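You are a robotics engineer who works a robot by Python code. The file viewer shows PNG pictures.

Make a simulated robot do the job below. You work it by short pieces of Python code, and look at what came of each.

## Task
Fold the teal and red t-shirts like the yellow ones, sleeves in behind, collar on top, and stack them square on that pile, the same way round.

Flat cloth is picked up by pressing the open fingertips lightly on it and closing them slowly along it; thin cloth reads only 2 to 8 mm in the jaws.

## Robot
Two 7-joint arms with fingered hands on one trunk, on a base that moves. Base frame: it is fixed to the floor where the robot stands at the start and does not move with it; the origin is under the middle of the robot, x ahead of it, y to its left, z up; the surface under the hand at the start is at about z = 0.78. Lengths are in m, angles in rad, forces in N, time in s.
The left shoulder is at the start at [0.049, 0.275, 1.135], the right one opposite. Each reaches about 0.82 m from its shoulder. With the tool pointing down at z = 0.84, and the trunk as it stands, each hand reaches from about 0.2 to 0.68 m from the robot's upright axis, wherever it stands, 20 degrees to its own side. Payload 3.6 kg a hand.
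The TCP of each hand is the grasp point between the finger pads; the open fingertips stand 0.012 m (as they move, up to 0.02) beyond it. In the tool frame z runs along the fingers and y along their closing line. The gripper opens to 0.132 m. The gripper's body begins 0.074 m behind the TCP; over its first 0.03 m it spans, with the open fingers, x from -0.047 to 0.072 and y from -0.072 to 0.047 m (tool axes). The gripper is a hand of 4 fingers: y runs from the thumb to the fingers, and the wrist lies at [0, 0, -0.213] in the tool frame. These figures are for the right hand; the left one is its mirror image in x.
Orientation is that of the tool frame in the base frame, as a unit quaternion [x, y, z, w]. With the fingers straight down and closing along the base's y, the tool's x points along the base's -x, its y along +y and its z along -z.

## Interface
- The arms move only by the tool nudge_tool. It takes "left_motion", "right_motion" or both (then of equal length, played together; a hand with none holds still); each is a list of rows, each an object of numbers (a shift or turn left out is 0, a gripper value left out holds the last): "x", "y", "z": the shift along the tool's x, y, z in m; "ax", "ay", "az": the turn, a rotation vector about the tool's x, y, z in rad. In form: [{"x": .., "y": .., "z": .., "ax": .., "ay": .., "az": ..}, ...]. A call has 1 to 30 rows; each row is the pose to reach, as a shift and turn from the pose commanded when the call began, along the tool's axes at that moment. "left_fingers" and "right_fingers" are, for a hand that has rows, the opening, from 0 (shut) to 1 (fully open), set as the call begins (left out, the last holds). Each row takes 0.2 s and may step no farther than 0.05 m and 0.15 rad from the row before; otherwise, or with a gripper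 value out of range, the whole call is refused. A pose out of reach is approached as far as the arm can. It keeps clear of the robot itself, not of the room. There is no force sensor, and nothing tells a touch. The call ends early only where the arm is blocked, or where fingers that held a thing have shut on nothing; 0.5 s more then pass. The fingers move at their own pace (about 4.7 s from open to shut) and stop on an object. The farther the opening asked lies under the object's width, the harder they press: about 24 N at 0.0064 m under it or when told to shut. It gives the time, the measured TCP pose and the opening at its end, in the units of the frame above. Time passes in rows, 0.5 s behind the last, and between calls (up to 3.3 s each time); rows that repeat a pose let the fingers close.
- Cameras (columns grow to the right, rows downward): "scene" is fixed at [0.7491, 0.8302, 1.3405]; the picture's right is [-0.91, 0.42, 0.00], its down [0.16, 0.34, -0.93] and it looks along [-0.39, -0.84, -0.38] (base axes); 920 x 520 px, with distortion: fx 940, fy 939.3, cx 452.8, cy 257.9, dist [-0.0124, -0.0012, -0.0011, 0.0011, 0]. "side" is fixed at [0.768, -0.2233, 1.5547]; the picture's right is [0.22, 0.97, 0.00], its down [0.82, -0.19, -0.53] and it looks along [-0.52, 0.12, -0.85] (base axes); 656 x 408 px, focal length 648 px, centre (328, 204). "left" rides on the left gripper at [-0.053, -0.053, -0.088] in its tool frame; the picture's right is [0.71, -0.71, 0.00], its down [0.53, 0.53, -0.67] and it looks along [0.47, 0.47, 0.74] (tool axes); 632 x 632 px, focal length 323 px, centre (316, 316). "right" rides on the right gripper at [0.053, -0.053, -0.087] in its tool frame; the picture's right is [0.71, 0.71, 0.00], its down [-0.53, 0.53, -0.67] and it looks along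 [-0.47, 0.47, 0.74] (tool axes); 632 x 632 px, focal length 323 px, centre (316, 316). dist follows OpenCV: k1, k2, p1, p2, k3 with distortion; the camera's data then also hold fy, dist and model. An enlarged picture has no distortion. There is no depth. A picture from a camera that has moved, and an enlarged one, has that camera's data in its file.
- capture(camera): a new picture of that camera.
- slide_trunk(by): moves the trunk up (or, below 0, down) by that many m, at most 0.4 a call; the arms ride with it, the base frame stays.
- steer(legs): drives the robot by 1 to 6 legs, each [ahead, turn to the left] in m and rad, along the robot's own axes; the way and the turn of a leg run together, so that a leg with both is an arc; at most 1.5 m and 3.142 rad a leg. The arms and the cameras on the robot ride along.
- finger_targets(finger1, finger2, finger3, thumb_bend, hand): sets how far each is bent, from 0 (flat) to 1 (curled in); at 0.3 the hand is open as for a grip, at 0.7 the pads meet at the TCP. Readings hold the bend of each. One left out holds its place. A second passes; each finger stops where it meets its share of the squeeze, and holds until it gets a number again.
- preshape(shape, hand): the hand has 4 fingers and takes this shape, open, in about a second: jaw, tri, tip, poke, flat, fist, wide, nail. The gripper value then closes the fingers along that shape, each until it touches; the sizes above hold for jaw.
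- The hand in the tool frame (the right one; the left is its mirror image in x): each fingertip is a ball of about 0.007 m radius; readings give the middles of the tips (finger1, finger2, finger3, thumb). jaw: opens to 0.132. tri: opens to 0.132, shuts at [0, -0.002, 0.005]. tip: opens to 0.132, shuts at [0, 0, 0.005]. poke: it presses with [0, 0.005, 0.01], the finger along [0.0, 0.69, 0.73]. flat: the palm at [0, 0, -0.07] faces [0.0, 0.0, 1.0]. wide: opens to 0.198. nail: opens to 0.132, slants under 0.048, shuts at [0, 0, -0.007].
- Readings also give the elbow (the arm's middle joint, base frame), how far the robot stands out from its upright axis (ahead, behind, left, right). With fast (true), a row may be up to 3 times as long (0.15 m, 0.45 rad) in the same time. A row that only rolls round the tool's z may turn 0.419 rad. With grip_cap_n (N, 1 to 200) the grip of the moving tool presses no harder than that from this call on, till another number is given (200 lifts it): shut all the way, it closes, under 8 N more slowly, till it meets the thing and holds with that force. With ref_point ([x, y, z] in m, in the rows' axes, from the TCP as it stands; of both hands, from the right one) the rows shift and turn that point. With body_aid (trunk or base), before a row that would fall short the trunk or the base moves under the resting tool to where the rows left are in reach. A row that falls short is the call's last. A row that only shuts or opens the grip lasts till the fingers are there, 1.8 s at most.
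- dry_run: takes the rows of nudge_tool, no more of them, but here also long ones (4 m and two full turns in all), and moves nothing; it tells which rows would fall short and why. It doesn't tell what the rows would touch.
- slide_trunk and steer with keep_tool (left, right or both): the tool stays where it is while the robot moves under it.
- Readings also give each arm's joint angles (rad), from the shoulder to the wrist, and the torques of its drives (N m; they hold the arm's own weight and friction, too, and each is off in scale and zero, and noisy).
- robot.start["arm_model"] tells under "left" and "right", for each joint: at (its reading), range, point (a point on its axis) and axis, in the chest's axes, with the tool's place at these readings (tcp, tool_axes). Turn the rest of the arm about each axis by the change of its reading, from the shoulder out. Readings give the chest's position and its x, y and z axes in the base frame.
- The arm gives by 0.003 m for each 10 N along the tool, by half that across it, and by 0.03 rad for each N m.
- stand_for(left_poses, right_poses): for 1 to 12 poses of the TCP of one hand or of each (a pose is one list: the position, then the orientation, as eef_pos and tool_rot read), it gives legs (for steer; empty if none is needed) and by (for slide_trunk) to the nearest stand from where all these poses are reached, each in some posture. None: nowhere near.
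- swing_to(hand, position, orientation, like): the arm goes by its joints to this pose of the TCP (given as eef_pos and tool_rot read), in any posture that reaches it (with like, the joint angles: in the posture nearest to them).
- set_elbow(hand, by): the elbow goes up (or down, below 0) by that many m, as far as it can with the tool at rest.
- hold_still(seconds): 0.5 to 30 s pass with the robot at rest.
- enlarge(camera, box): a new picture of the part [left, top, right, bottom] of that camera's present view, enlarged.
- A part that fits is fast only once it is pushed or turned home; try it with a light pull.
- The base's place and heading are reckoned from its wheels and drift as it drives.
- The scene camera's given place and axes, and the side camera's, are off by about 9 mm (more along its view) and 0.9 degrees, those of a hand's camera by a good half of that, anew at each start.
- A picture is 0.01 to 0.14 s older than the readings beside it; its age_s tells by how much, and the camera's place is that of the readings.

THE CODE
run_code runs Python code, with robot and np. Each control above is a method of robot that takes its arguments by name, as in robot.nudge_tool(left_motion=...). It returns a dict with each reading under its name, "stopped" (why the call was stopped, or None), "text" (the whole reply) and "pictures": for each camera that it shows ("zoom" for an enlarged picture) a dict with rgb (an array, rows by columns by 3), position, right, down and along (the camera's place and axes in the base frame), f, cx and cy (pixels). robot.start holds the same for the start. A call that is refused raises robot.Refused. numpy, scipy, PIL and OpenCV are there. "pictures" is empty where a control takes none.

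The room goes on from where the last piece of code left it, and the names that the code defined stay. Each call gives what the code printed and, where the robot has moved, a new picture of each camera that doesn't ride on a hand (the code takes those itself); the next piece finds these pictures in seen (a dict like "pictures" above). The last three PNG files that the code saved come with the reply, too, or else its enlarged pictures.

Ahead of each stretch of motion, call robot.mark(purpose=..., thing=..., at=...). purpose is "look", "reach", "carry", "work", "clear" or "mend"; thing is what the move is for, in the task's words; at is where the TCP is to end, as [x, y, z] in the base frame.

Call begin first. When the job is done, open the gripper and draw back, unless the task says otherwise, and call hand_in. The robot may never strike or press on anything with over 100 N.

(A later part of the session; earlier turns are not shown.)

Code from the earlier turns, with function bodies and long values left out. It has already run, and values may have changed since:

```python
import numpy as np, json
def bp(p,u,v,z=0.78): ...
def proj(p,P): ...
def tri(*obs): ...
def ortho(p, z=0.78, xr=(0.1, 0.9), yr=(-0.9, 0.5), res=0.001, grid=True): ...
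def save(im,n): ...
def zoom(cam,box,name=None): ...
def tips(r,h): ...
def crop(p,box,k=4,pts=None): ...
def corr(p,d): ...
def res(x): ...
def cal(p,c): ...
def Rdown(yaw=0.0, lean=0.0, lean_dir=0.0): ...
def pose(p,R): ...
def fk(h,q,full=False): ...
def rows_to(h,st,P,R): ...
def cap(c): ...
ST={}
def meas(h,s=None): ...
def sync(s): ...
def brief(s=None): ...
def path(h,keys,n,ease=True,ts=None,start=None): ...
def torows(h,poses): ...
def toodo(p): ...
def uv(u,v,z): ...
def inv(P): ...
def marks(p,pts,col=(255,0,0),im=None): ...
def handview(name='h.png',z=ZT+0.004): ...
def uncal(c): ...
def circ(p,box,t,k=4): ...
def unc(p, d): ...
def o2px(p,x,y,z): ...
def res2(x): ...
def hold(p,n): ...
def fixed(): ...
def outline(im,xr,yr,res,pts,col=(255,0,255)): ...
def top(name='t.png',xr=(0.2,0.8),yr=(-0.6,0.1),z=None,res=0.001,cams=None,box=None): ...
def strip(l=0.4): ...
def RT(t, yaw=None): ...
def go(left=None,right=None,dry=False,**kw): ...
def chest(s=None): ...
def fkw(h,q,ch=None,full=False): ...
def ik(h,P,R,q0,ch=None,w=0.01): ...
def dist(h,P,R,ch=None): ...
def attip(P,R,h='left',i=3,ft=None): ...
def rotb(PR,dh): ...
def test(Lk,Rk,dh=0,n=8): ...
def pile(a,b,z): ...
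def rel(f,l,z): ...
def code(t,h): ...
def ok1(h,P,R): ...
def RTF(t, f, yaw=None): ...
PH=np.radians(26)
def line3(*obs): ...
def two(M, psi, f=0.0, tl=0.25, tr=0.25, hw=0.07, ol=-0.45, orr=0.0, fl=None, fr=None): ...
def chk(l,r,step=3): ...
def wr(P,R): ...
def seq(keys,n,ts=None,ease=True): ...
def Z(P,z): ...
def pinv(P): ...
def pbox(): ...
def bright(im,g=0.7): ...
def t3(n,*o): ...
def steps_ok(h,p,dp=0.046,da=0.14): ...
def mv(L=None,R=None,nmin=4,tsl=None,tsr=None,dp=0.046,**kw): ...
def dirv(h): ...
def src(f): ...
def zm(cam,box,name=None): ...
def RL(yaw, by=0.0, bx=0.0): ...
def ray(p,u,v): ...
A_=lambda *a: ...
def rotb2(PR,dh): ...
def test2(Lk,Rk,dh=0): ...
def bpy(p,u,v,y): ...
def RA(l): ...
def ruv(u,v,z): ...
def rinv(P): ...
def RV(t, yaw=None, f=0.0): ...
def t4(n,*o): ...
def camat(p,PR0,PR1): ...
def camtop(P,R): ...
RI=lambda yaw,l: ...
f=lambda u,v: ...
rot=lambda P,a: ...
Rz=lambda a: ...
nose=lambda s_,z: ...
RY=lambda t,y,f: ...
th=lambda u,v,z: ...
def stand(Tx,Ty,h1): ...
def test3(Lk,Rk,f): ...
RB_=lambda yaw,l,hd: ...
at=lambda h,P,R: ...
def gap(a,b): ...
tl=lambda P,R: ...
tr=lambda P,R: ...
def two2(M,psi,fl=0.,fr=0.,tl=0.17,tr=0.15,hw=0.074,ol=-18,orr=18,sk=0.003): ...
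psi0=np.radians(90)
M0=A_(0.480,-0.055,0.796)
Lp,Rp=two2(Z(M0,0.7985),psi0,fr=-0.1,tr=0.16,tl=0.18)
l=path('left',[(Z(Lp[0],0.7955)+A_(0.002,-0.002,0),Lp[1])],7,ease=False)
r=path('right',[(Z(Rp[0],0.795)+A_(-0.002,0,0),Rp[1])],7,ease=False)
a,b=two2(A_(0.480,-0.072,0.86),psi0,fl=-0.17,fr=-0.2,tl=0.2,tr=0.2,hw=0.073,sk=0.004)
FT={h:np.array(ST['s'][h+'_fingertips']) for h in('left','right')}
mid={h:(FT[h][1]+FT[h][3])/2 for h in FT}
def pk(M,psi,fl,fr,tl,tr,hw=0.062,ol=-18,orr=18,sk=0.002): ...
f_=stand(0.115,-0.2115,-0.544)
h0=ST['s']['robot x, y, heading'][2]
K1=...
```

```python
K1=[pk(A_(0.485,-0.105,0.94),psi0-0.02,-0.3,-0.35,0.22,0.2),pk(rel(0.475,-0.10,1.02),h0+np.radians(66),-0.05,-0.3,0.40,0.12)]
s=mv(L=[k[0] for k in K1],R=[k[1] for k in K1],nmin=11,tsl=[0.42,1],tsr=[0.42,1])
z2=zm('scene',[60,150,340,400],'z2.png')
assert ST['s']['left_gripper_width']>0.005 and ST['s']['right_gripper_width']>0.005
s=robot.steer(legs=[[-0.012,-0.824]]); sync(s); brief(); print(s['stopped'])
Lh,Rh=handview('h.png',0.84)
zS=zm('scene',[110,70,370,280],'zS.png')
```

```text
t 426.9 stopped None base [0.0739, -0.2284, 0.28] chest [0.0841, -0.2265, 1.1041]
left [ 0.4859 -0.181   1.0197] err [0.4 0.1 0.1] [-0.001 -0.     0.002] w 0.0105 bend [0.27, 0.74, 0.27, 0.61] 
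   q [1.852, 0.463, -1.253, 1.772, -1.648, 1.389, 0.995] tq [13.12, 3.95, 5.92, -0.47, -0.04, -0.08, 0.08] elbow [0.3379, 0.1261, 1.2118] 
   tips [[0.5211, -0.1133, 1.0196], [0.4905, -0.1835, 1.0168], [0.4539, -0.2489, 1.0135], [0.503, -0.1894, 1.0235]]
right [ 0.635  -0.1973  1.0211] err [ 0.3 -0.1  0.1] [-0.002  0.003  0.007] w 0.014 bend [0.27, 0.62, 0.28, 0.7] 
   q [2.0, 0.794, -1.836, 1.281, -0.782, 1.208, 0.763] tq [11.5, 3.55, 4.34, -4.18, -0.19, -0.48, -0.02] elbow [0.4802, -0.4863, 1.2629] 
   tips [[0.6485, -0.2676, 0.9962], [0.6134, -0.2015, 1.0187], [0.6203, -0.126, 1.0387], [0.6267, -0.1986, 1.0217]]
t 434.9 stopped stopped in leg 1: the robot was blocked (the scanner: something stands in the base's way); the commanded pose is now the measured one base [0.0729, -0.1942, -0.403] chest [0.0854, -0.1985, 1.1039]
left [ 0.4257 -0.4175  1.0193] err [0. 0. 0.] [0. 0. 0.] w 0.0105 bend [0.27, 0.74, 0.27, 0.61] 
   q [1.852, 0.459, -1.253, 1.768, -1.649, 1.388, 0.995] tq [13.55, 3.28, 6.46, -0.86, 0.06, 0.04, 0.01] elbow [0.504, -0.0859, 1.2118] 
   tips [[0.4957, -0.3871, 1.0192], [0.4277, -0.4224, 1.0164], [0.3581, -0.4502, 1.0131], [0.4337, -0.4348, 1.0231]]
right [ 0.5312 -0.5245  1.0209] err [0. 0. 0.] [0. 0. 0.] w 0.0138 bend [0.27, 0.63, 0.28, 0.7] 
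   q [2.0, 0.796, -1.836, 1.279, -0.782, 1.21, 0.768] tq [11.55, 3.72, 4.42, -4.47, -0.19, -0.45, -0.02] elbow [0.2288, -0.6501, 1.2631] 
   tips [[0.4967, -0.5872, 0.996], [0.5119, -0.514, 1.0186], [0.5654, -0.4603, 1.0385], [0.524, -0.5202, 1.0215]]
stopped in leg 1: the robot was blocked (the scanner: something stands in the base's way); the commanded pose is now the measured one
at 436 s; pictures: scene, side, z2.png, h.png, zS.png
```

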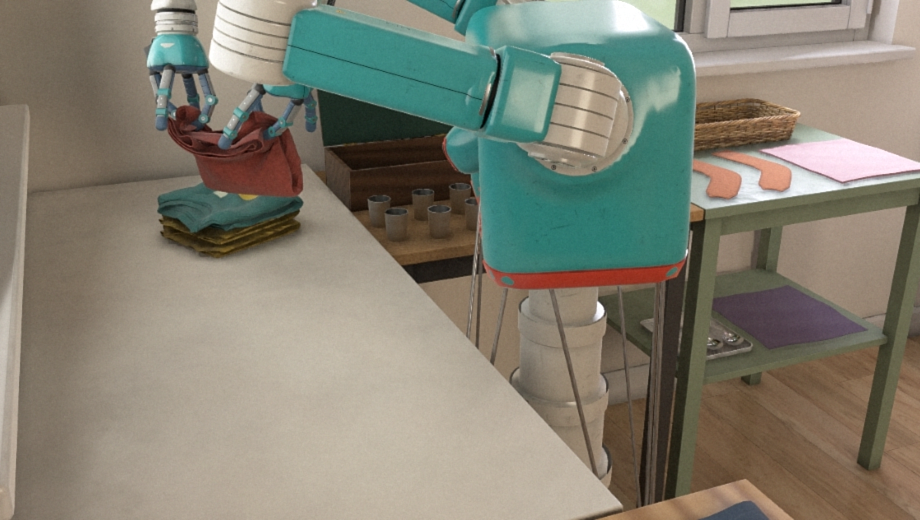

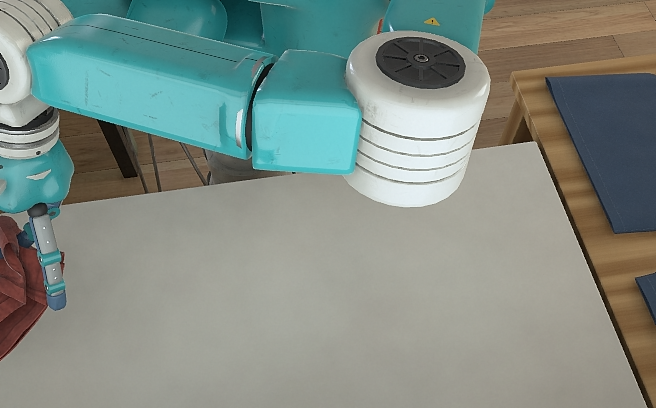

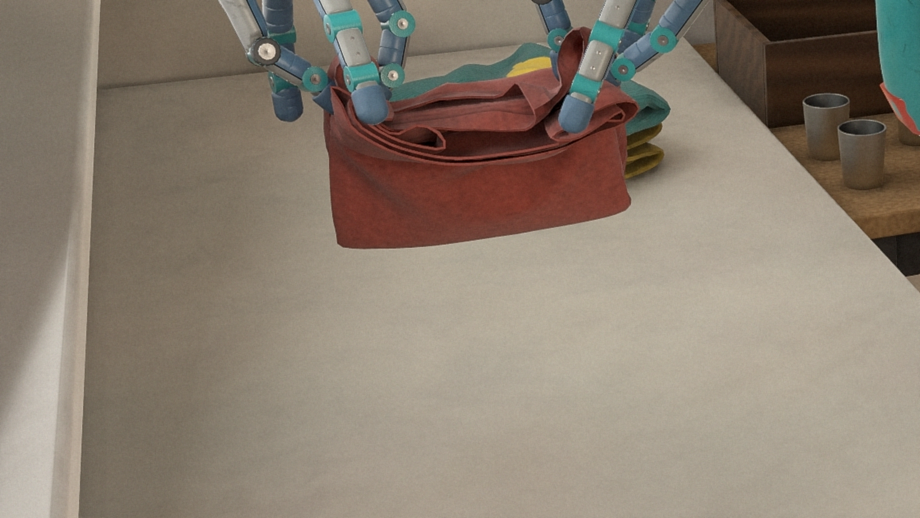

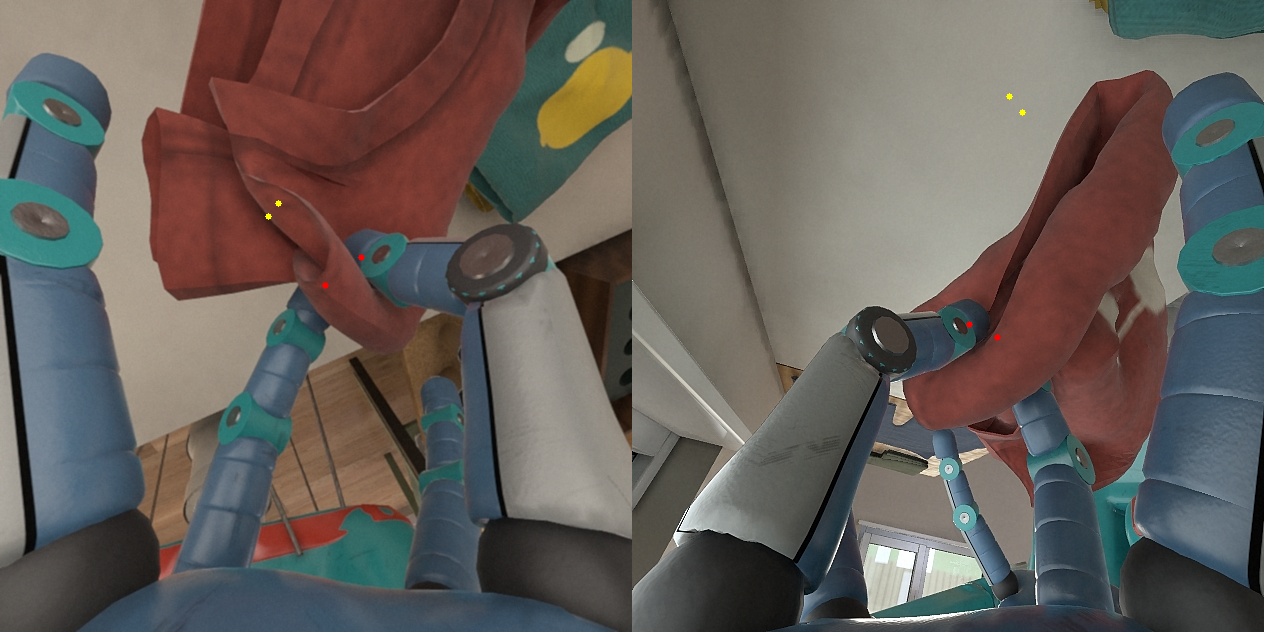

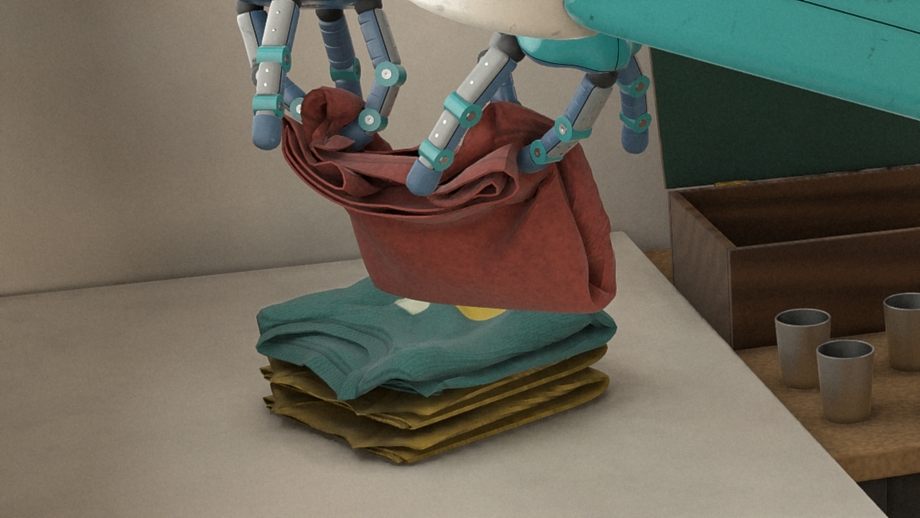

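```python
brief()
import inspect
for f in [pk,two2,pile,test2,test3,stand,path,go,mv,chk,dist,RB_,fixed,handview,top,zm,camtop,attip,sync]:
    try:
        print(src(f))
    except Exception as e:
        print(f,e)
S,D=fixed()
```

```text
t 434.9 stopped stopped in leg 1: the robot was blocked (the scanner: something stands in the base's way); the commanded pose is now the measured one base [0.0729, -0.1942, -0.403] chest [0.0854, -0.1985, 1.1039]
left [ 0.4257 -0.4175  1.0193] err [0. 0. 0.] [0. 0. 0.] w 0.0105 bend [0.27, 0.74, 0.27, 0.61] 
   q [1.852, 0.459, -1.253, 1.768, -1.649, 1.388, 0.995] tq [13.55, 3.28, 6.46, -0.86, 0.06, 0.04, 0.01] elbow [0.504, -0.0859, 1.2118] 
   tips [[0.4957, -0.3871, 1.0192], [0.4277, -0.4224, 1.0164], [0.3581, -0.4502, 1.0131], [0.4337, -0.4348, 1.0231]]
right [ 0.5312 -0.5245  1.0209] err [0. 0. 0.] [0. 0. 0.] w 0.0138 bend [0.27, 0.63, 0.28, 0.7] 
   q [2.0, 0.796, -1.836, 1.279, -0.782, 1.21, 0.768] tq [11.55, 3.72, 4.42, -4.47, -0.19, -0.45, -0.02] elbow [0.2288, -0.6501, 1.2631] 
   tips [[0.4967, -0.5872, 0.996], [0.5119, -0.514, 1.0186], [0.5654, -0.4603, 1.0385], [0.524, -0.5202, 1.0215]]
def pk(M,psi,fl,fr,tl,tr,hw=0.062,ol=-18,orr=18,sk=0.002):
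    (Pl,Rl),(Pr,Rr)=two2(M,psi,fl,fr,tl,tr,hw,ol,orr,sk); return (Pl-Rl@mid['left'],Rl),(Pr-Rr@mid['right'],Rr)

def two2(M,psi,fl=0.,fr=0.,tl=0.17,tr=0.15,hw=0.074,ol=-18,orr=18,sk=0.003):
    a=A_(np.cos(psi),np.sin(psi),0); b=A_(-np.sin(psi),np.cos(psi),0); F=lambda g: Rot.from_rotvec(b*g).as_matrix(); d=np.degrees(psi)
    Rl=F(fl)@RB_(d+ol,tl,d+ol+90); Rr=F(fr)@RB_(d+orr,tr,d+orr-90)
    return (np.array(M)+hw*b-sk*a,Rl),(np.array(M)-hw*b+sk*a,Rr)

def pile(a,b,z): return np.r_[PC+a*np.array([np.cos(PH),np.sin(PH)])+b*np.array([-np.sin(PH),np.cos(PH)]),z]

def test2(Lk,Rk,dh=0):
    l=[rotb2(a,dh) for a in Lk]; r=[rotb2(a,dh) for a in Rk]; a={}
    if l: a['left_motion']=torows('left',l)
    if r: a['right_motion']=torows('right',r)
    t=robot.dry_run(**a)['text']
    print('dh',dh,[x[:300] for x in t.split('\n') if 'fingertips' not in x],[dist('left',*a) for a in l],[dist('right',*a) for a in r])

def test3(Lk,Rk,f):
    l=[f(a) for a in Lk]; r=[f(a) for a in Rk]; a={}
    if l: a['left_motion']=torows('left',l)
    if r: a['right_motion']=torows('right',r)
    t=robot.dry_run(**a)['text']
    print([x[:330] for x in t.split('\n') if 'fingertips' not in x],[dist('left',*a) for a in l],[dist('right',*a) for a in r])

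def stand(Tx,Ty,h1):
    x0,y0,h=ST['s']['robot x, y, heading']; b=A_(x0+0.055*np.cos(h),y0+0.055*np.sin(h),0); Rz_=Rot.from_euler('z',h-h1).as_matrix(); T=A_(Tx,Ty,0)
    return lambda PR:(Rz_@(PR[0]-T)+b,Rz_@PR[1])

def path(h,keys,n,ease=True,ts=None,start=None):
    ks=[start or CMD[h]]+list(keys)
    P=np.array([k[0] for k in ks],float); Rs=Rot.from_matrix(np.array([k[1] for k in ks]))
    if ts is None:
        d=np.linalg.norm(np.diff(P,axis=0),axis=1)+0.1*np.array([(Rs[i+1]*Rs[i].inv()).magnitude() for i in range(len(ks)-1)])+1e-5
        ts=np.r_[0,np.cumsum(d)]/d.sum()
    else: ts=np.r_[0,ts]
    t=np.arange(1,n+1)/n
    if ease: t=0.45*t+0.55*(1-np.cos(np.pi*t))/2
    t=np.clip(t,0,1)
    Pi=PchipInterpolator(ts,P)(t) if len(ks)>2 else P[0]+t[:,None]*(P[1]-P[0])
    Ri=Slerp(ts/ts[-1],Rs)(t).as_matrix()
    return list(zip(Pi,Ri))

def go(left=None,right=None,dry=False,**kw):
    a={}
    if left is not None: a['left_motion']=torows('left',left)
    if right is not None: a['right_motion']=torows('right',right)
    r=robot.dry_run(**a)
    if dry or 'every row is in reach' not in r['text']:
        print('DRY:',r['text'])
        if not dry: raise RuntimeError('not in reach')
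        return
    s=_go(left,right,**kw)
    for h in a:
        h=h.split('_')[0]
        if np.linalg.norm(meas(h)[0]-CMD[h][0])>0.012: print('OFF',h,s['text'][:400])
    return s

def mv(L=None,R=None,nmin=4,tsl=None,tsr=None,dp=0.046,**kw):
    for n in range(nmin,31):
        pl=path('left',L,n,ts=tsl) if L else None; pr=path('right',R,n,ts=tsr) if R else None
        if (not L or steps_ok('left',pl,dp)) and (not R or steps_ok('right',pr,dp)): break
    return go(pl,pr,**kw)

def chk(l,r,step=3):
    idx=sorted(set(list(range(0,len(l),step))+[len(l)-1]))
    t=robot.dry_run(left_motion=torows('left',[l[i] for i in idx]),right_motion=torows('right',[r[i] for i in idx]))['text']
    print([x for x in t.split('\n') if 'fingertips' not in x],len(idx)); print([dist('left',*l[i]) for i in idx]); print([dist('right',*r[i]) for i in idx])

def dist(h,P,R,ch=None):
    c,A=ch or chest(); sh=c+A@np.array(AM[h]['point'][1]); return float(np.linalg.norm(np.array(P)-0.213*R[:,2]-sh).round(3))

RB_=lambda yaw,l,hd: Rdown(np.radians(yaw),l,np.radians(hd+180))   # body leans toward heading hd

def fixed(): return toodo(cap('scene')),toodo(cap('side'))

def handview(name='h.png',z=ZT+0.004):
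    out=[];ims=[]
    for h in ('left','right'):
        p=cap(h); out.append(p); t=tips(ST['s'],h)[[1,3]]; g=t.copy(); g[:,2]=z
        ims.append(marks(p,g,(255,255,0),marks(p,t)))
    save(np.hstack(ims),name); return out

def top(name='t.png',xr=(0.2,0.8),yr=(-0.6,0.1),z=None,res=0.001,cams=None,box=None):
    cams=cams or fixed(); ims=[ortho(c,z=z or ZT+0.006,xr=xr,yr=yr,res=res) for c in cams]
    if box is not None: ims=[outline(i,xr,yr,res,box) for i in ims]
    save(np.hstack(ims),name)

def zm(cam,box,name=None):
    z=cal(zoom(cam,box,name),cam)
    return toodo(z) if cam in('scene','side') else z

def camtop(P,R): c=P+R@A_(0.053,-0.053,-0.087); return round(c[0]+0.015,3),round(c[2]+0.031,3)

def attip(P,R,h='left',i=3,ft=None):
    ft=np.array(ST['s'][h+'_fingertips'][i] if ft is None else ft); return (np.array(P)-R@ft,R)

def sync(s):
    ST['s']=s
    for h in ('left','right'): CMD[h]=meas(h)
at 436 s; pictures: none, as the robot has not moved
```

```python
save(S['rgb'],'s.png'); save(D['rgb'],'d.png'); Lh,Rh=handview('h.png',0.84)
print(mid, FT)
print(ST['s']['text'])
```

```text
{'left': array([ 0.00015, -0.01145,  0.00415]), 'right': array([5.000e-05, 1.515e-02, 1.350e-03])} {'left': array([[-0.0762, -0.0006,  0.0042],
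       [ 0.0004, -0.0038,  0.0047],
       [ 0.0753,  0.0002,  0.0028],
       [-0.0001, -0.0191,  0.0036]]), 'right': array([[ 0.0757,  0.0003,  0.0039],
       [ 0.0006,  0.0219,  0.0029],
       [-0.0748,  0.0005,  0.0035],
       [-0.0005,  0.0084, -0.0002]])}
time: 434.9
left_eef_pos: [0.4257, -0.4175, 1.0193]
left_tool_rot: [-0.209, 0.959, -0.182, 0.064]
left_gripper_width: 0.0105
left_shape: tip
left_bend: [0.27, 0.74, 0.27, 0.61]
left_fingertips: [[-0.0762, -0.0006, 0.0042], [0.0004, -0.0038, 0.0047], [0.0753, 0.0002, 0.0028], [-0.0001, -0.0191, 0.0036]]
left_joint angles: [1.852, 0.459, -1.253, 1.768, -1.649, 1.388, 0.995]
left_joint torques: [13.55, 3.28, 6.46, -0.86, 0.06, 0.04, 0.01]
left_elbow: [0.504, -0.0859, 1.2118]
right_eef_pos: [0.5312, -0.5245, 1.0209]
right_tool_rot: [-0.508, 0.85, 0.085, 0.114]
right_gripper_width: 0.0138
right_shape: tip
right_bend: [0.27, 0.63, 0.28, 0.7]
right_fingertips: [[0.0757, 0.0003, 0.0039], [0.0006, 0.0219, 0.0029], [-0.0748, 0.0005, 0.0035], [-0.0005, 0.0084, -0.0002]]
right_joint angles: [2.0, 0.796, -1.836, 1.279, -0.782, 1.21, 0.768]
right_joint torques: [11.55, 3.72, 4.42, -4.47, -0.19, -0.45, -0.02]
right_elbow: [0.2288, -0.6501, 1.2631]
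trunk travel left (down, up): [-0.381, 0.294]
robot x, y, heading: [0.0729, -0.1942, -0.403]
stands out: [0.62, 0.26, 0.35, 0.44]
chest position: [0.0854, -0.1985, 1.1039]
chest axes: [[0.9185, -0.3926, -0.0475], [0.393, 0.9195, 0.0001], [0.0437, -0.0187, 0.9989]]
stopped in leg 1: the robot was blocked (the scanner: something stands in the base's way); the commanded pose is now the measured one
at 436 s; pictures: s.png, d.png, h.png
```

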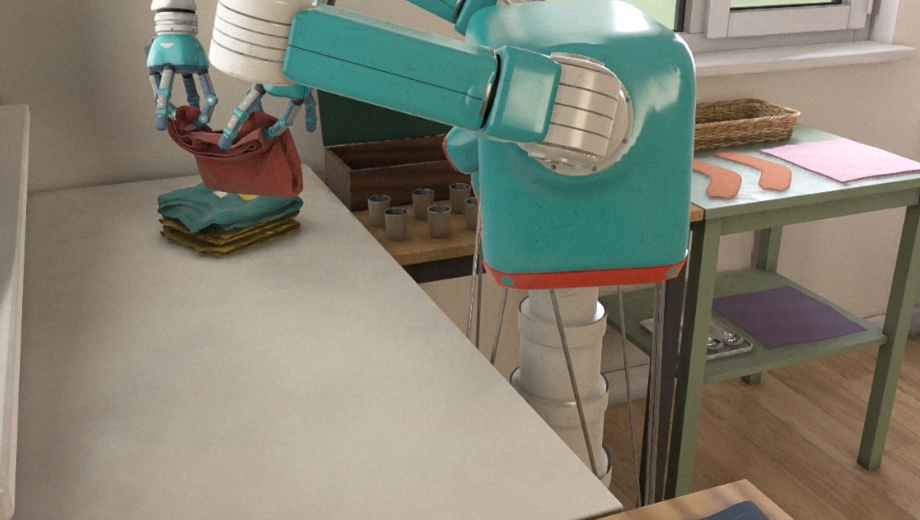

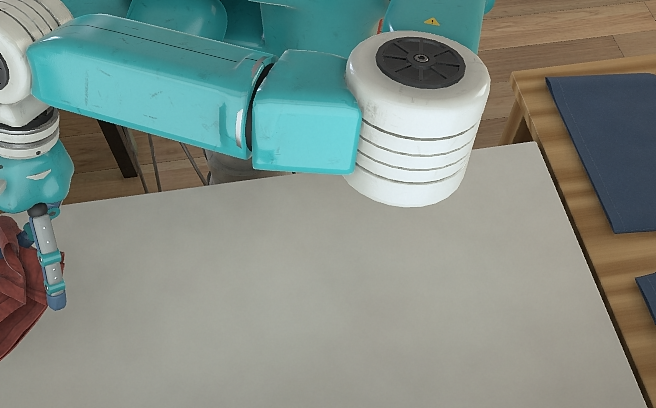

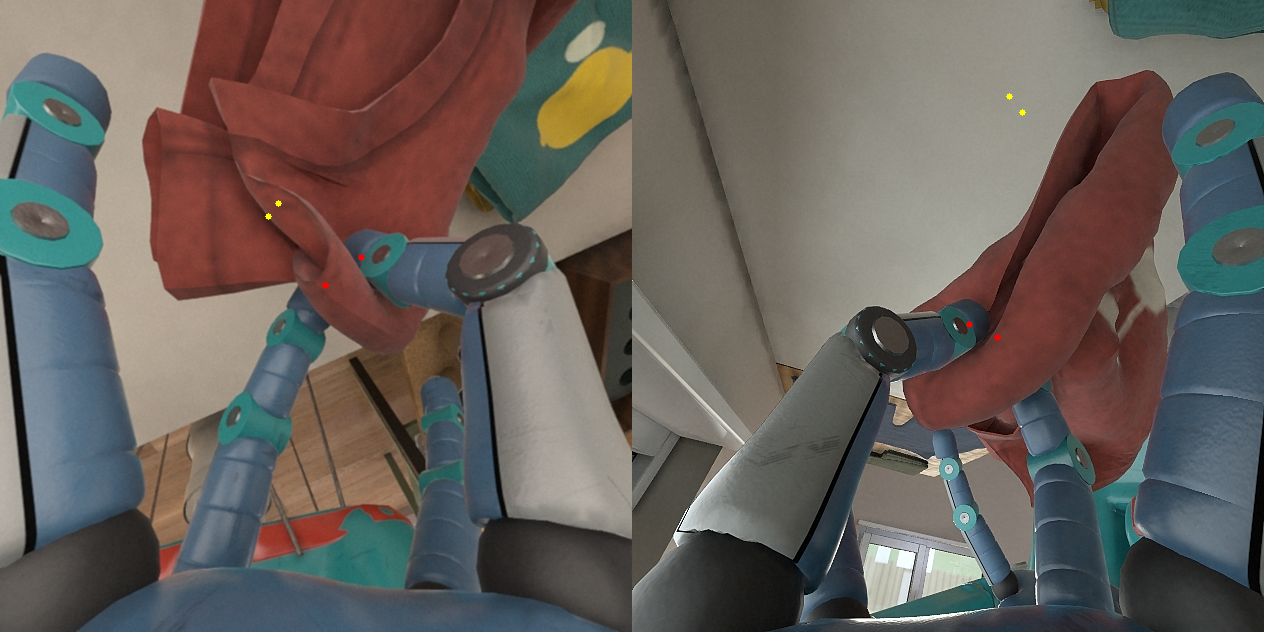

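```python
def laykeys(tl=(0.68,0.72,0.64,0.56),ol=-18,orr=18,fl=(0.3,0.3,0.25,0.2),fr=(-0.25,-0.25,-0.3,-0.3),tr=0):
    Ms=[pile(-0.02,0.003,1.02),pile(-0.035,0.003,0.97),pile(0.005,0.003,0.92),pile(0.036,0.003,0.868)]
    K=[pk(M,PH,a,b,t,tr,ol=ol,orr=orr) for M,a,b,t in zip(Ms,fl,fr,tl)]
    return [k[0] for k in K],[k[1] for k in K]
Lk,Rk=laykeys()
test2(Lk,Rk)
for T in [(0.1235,-0.216,-0.403),(0.118,-0.2137,-0.47),(0.115,-0.2115,-0.544)]:
    print(T); test3(Lk,Rk,stand(*T))
print(src(wr))
```

```text
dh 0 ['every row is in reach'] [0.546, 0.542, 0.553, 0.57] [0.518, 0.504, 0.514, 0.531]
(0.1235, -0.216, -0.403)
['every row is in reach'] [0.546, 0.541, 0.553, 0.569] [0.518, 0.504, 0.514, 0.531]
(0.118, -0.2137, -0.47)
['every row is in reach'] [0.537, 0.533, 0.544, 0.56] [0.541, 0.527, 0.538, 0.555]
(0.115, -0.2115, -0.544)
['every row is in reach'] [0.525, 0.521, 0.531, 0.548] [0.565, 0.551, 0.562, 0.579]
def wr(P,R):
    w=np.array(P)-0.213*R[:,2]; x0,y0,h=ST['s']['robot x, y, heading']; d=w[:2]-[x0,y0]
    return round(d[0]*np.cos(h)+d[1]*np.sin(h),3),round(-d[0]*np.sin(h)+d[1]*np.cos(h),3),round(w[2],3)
at 436 s; pictures: scene, side
```

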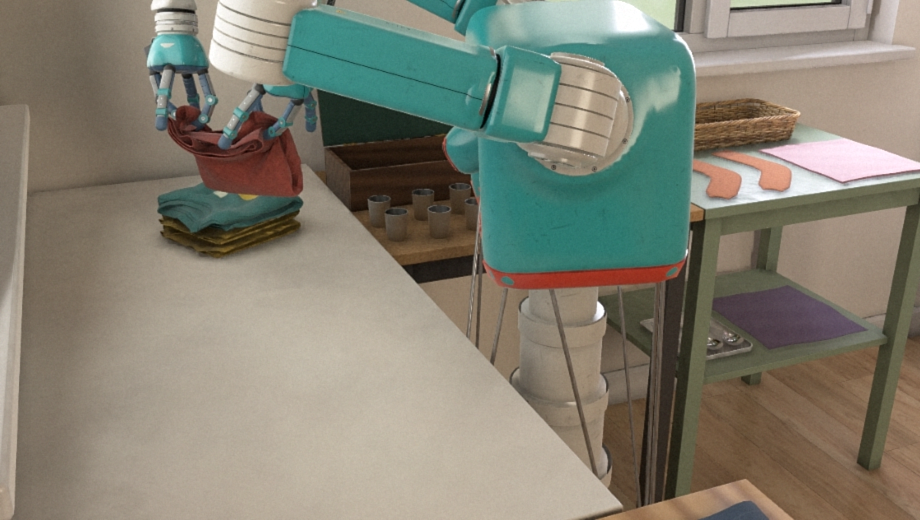

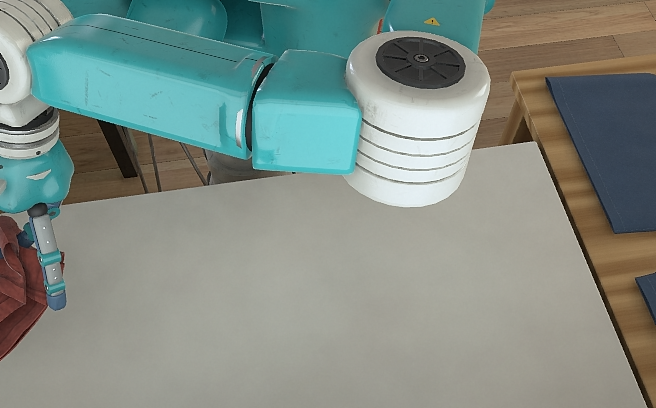

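```python
print(src(toodo)); print(src(pbox)); print(src(marks)); print(src(bp)); print(src(t3)); print(src(t4))
Z1=zm('scene',[130,60,340,280])
im=marks(Z1,np.vstack([tips(ST['s'],'left'),tips(ST['s'],'right')]))
cs=[pile(a,b,z) for a in(-0.091,0.087) for b in(-0.084,0.084) for z in (0.781,0.835)]
im=marks(Z1,np.array(cs),(255,255,0),im)
save(im,'z.png')
save(np.hstack([marks(p,np.array(cs),(255,0,255)) for p in (Lh,Rh)]),'h.png')
```

```text
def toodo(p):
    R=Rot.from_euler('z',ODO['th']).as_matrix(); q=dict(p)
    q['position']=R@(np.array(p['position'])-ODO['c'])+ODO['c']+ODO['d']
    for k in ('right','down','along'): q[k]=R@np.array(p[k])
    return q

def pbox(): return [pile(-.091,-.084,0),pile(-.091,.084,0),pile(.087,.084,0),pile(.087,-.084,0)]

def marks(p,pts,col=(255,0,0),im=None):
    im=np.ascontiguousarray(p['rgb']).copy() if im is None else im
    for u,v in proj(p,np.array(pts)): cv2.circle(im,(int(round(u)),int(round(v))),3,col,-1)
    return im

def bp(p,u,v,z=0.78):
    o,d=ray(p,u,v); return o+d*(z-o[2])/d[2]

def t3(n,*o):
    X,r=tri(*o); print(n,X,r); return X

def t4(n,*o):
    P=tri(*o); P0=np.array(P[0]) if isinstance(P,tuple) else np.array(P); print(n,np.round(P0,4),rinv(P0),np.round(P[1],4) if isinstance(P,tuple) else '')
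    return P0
at 436 s; pictures: z.png, h.png
```

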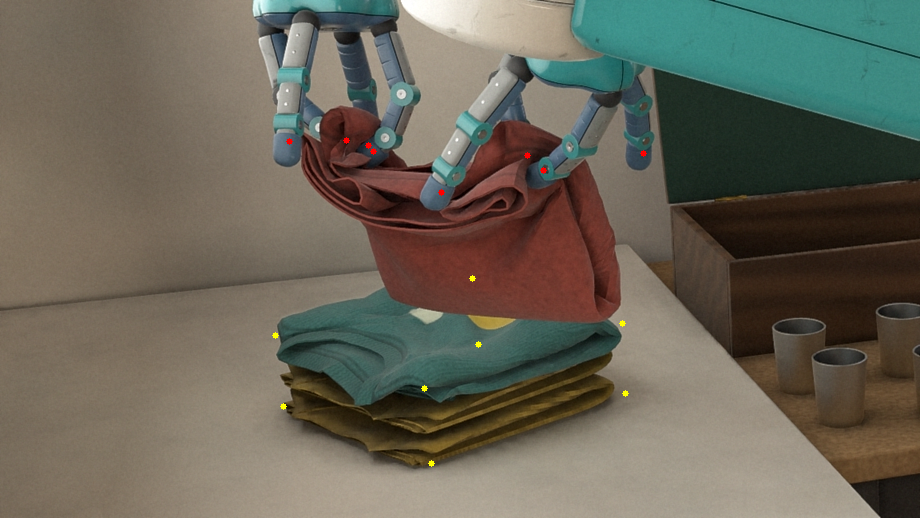

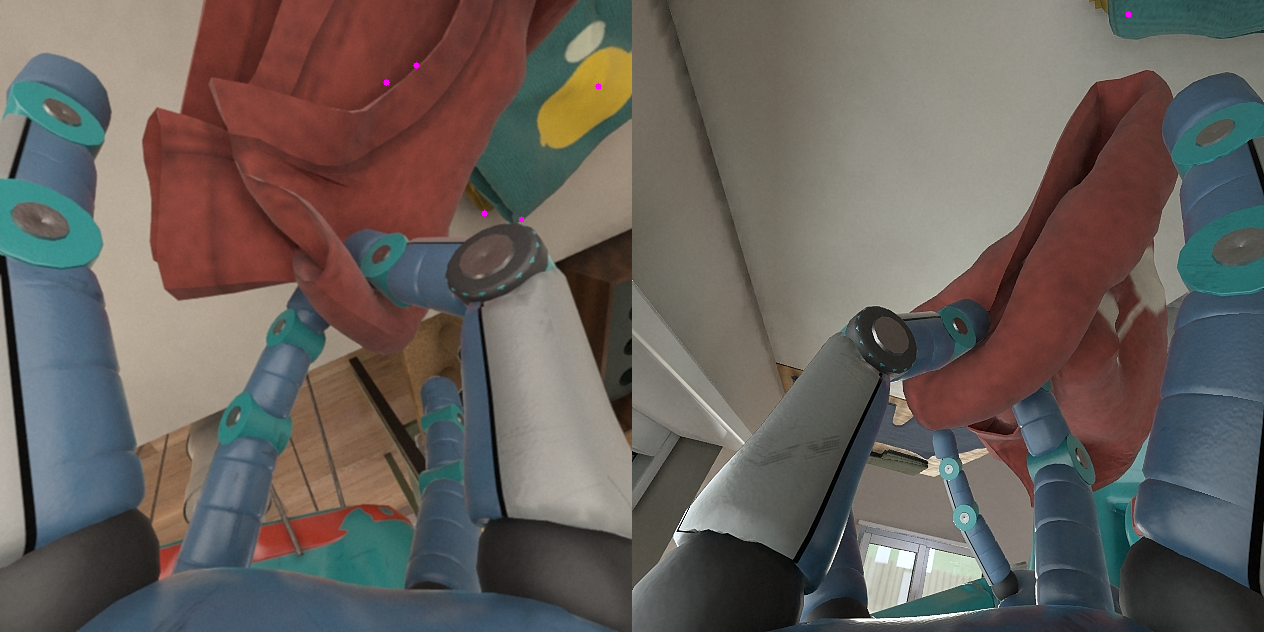

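```python
robot.mark(purpose='carry',thing='folded red t-shirt',at=[float(x) for x in Lk[3][0]])
K0=pk(pile(-0.02,0.003,1.005),PH,0.3,-0.25,0.69,0)
n=10
l=path('left',[K0[0]],n); r=path('right',[K0[1]],n)
print(steps_ok('left',l,0.046),steps_ok('right',r,0.046))
print([round(float(np.linalg.norm((a[0]+a[1]@mid['left'])-(b[0]+b[1]@mid['right']))),4) for a,b in zip(l,r)])
print([gap(a,b) for a,b in zip(l,r)][::3])
chk(l,r)
```

```text
True True
[0.1239, 0.1234, 0.1229, 0.1226, 0.1224, 0.1225, 0.1228, 0.1232, 0.1237, 0.1241]
[0.103, 0.104, 0.107, 0.109]
['every row is in reach'] 4
[0.432, 0.464, 0.509, 0.544]
[0.514, 0.504, 0.506, 0.515]
at 436 s; pictures: scene, side
```

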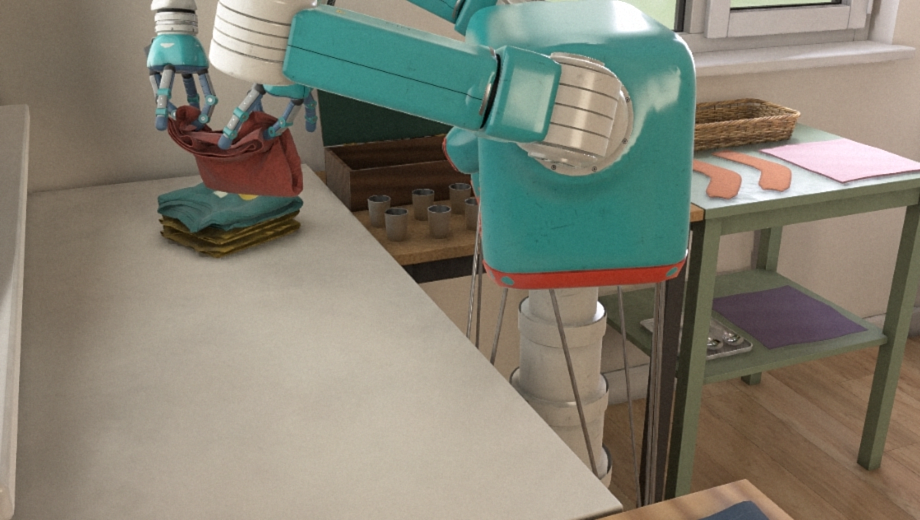

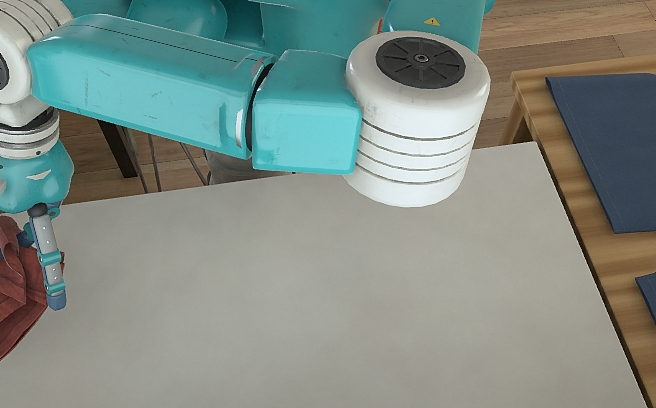

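```python
s=go(l,r); brief()
S,D=fixed(); Lh,Rh=handview('h.png',0.84)
Z1=zm('scene',[130,60,340,280])
im=marks(Z1,np.vstack([tips(ST['s'],'left'),tips(ST['s'],'right')]))
im=marks(Z1,np.array(cs),(255,255,0),im)
save(im,'z.png')
save(np.hstack([marks(p,np.array(cs),(255,0,255)) for p in (Lh,Rh)]),'h.png')
```

```text
t 438.4 stopped None base [0.0728, -0.1941, -0.405] chest [0.0852, -0.1984, 1.1043]
left [ 0.3873 -0.6288  0.999 ] err [-0.8 -0.4 -1. ] [-0.001 -0.003 -0.   ] w 0.0105 bend [0.27, 0.74, 0.27, 0.61] 
   q [1.689, 0.009, -1.152, 1.089, -1.726, 0.838, 0.504] tq [14.98, 3.93, 6.15, 0.64, 0.15, -0.23, -0.05] elbow [0.4461, -0.187, 1.1219] 
   tips [[0.4596, -0.6231, 0.9753], [0.3875, -0.6348, 0.9985], [0.3152, -0.6397, 1.018], [0.3924, -0.6443, 1.0095]]
right [ 0.4579 -0.76    1.0074] err [-0.9 -0.  -0.1] [ 0.001 -0.001  0.003] w 0.0135 bend [0.27, 0.63, 0.28, 0.7] 
   q [1.937, 1.208, -1.963, 1.292, -0.92, 1.183, 0.672] tq [10.03, 2.03, 4.41, -4.04, -0.29, -0.55, -0.01] elbow [0.1261, -0.7321, 1.2509] 
   tips [[0.4063, -0.8111, 0.9857], [0.4431, -0.7443, 1.0028], [0.51, -0.7081, 1.0217], [0.4524, -0.7536, 1.0071]]
t 438.4 stopped None base [0.0728, -0.1941, -0.405] chest [0.0852, -0.1984, 1.1043]
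left [ 0.3873 -0.6288  0.999 ] err [-0.8 -0.4 -1. ] [-0.001 -0.003 -0.   ] w 0.0105 bend [0.27, 0.74, 0.27, 0.61] 
   q [1.689, 0.009, -1.152, 1.089, -1.726, 0.838, 0.504] tq [14.98, 3.93, 6.15, 0.64, 0.15, -0.23, -0.05] elbow [0.4461, -0.187, 1.1219] 
   tips [[0.4596, -0.6231, 0.9753], [0.3875, -0.6348, 0.9985], [0.3152, -0.6397, 1.018], [0.3924, -0.6443, 1.0095]]
right [ 0.4579 -0.76    1.0074] err [-0.9 -0.  -0.1] [ 0.001 -0.001  0.003] w 0.0135 bend [0.27, 0.63, 0.28, 0.7] 
   q [1.937, 1.208, -1.963, 1.292, -0.92, 1.183, 0.672] tq [10.03, 2.03, 4.41, -4.04, -0.29, -0.55, -0.01] elbow [0.1261, -0.7321, 1.2509] 
   tips [[0.4063, -0.8111, 0.9857], [0.4431, -0.7443, 1.0028], [0.51, -0.7081, 1.0217], [0.4524, -0.7536, 1.0071]]
at 439 s; pictures: scene, side, z.png, h.png
```

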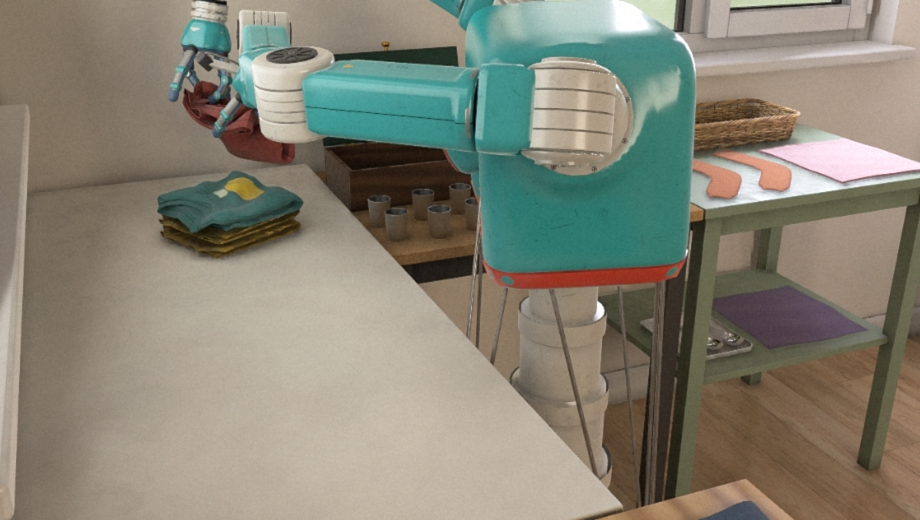

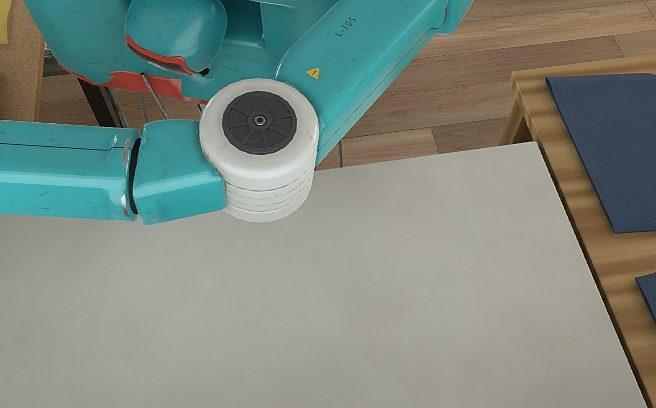

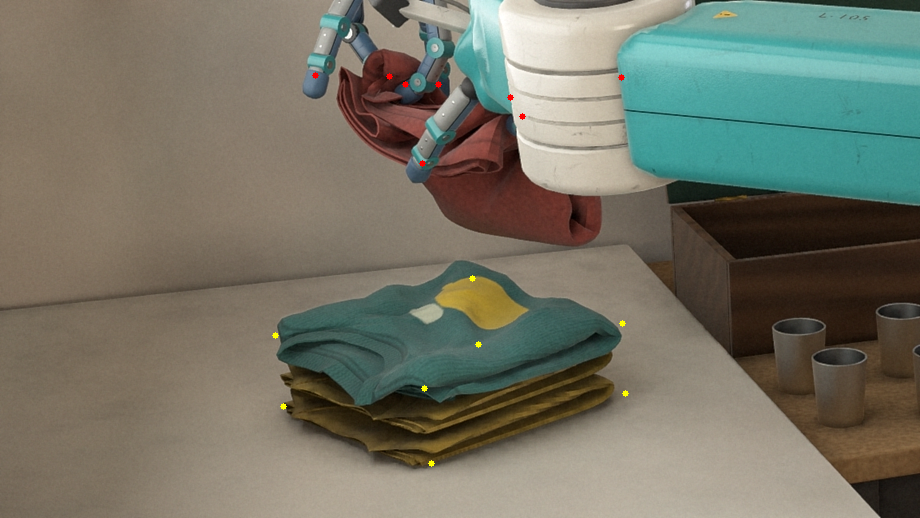

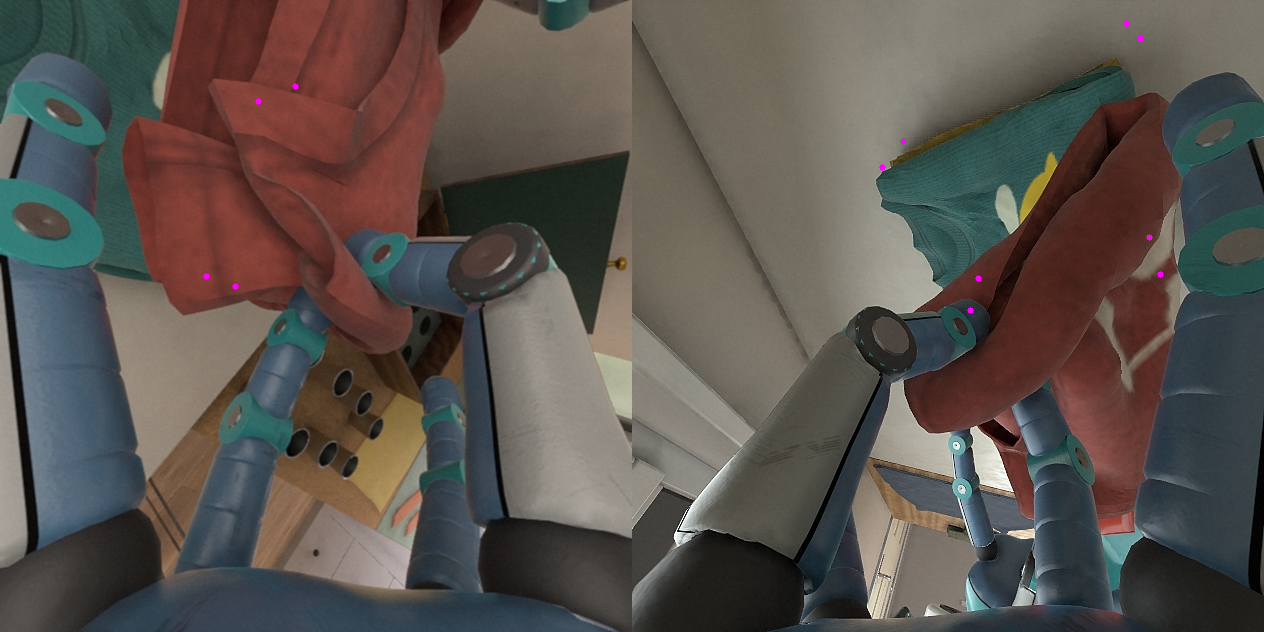

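```python
print(src(pinv)); print(src(tri))
def pv(X): return np.round(np.r_[pinv(X)[:2],X[2]],4)
for n_,uv,z in [('yel -a-b',(485,60),0.805),('yel -a-b',(485,60),0.79),('teal -a-b',(499,73),0.835),('yel +a-b',(261,163),0.805),('teal +a-b',(245,180),0.835)]:
    print(n_,pv(bp(Rh,*uv,z)))
for uv in [(100,270),(150,281)]: print('left edge',pv(bp(Lh,*uv,0.83)))
X,r=tri((Rh,518,95),(Z1,452,222)) if False else (None,None)
for z in (0.89,0.9,0.91,0.92,0.93):
    print(z,'R far',pv(bp(Rh,518,95,z)),'S far',pv(bp(Z1,452,222,z)),'S near',pv(bp(Z1,590,245,z)))
Zr=zm('right',[380,20,600,240]); save(Zr['rgb'],'zr.png')
Z2=zm('scene',[170,90,310,180]); save(Z2['rgb'],'z.png')
```

```text
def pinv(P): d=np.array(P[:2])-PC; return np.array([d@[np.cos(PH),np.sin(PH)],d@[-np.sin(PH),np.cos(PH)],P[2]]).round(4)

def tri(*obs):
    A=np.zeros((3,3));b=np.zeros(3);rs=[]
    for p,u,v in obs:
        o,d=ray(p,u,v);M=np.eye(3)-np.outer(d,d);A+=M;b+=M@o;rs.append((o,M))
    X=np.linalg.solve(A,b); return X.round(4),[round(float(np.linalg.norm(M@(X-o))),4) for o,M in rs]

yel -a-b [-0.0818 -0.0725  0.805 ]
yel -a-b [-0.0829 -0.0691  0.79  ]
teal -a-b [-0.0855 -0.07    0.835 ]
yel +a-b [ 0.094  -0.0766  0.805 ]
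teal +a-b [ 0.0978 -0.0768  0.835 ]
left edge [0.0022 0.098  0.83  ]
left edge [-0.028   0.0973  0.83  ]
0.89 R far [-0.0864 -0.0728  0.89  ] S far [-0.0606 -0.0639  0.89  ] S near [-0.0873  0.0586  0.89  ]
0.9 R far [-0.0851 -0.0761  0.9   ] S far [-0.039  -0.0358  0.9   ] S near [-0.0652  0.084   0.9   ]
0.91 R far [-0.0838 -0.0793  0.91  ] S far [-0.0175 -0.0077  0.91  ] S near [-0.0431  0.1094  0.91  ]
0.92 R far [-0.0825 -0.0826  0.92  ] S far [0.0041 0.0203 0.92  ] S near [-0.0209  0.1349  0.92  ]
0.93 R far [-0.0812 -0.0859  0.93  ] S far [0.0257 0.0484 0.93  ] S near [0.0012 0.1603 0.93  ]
at 439 s; pictures: zr.png, z.png
```

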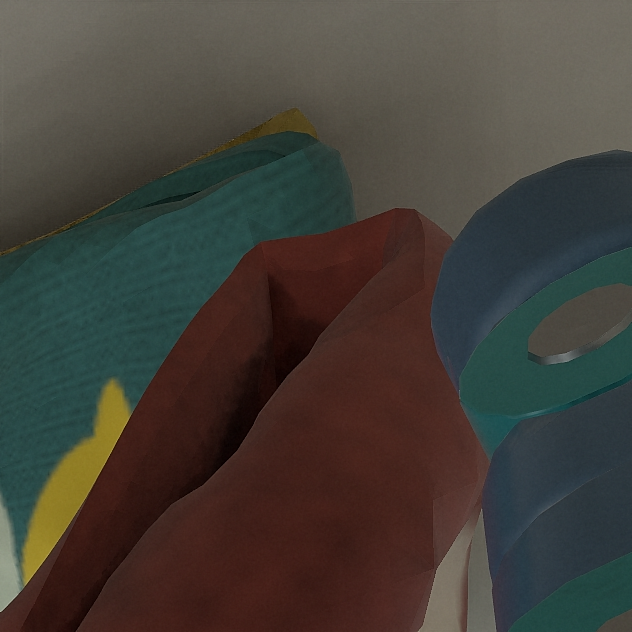

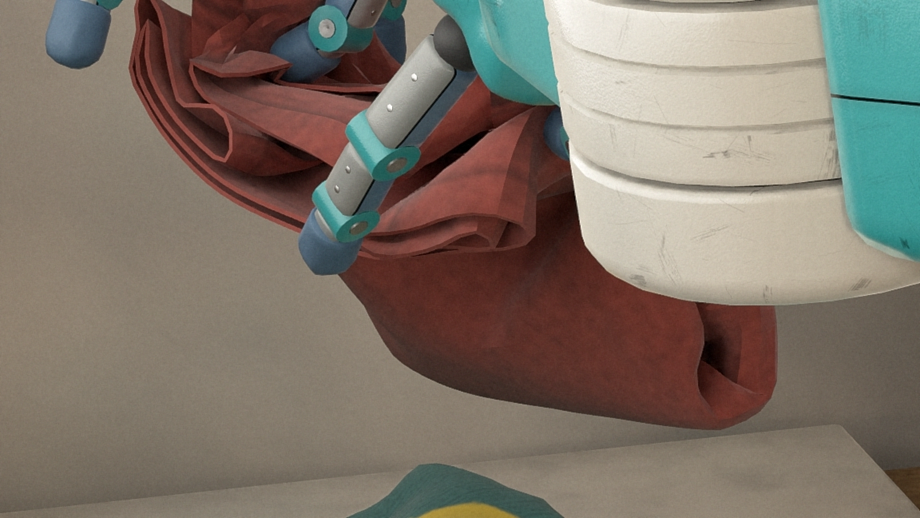

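```python
Ms=[pile(-0.02,0.007,0.957),pile(0.011,0.007,0.922),pile(0.031,0.007,0.892),pile(0.040,0.007,0.866)]
K=[pk(M,PH,a,b,t,0) for M,a,b,t in zip(Ms,(0.3,0.26,0.22,0.18),(-0.25,-0.27,-0.29,-0.3),(0.68,0.63,0.59,0.56))]
Lk=[k[0] for k in K]; Rk=[k[1] for k in K]
ts=[0.3,0.56,0.79,1.0]
l=path('left',Lk,14,ts=ts); r=path('right',Rk,14,ts=ts)
chk(l,r)
for h,PR in (('left',Lk[-1]),('right',Rk[-1])):
    print(h,[pinv(PR[0]+PR[1]@f).tolist() for f in FT[h]])
```

```text
['every row is in reach'] 6
[0.544, 0.543, 0.548, 0.557, 0.564, 0.566]
[0.514, 0.508, 0.513, 0.524, 0.53, 0.531]
left [[0.1112, 0.0541, 0.8468], [0.0388, 0.075, 0.8612], [-0.03, 0.1023, 0.8732], [0.0372, 0.063, 0.8708]]
right [[-0.0216, -0.0925, 0.8437], [0.04, -0.0488, 0.8637], [0.115, -0.0458, 0.8863], [0.044, -0.0612, 0.8683]]
at 439 s; pictures: scene, side
```

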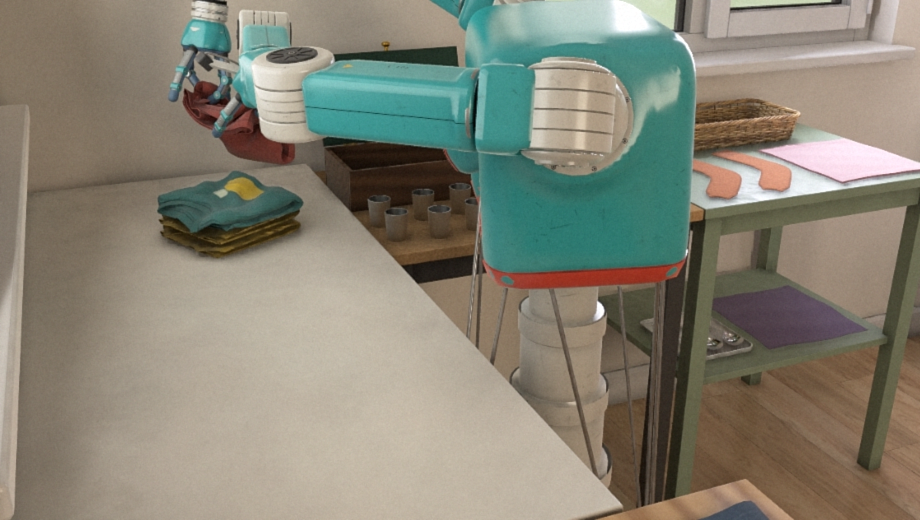

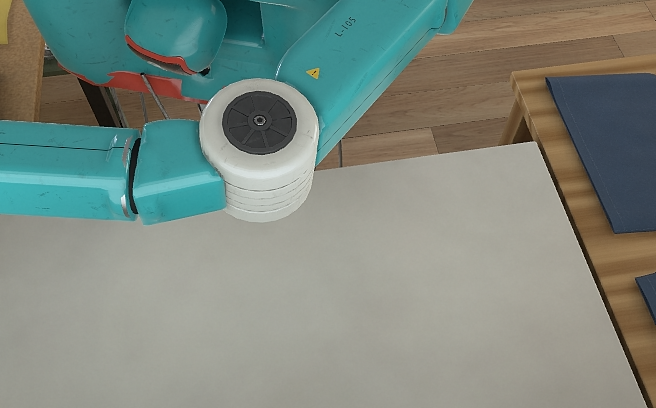

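```python
s=go(l,r)
S,D=fixed(); Lh,Rh=handview('h.png',0.84)
Z1=zm('scene',[130,120,330,270]); save(Z1['rgb'],'z.png')
```

```text
t 442.0 stopped None base [0.0728, -0.1941, -0.405] chest [0.0853, -0.1983, 1.1043]
left [ 0.4405 -0.5981  0.863 ] err [-0.4 -0.4  0.2] [-0.     0.002  0.004] w 0.0105 bend [0.27, 0.74, 0.27, 0.61] 
   q [1.529, -0.038, -1.29, 0.909, -1.702, 0.843, 0.246] tq [14.89, 1.69, 4.96, 0.99, 0.14, 0.0, 0.02] elbow [0.4418, -0.1842, 1.067] 
   tips [[0.5147, -0.5907, 0.8469], [0.4406, -0.604, 0.8615], [0.3668, -0.6099, 0.8736], [0.4444, -0.6154, 0.871]]
right [ 0.5103 -0.73    0.8689] err [-0.6  0.2  0.2] [-0.    -0.002  0.001] w 0.0135 bend [0.27, 0.63, 0.28, 0.7] 
   q [1.679, 0.995, -1.962, 1.197, -0.918, 0.88, 0.674] tq [11.69, 3.8, 3.87, -3.46, -0.2, -0.51, -0.02] elbow [0.186, -0.7229, 1.1821] 
   tips [[0.4597, -0.7805, 0.8438], [0.4979, -0.7152, 0.8643], [0.5618, -0.6786, 0.8866], [0.5049, -0.7236, 0.8685]]
at 443 s; pictures: scene, side, h.png, z.png
```

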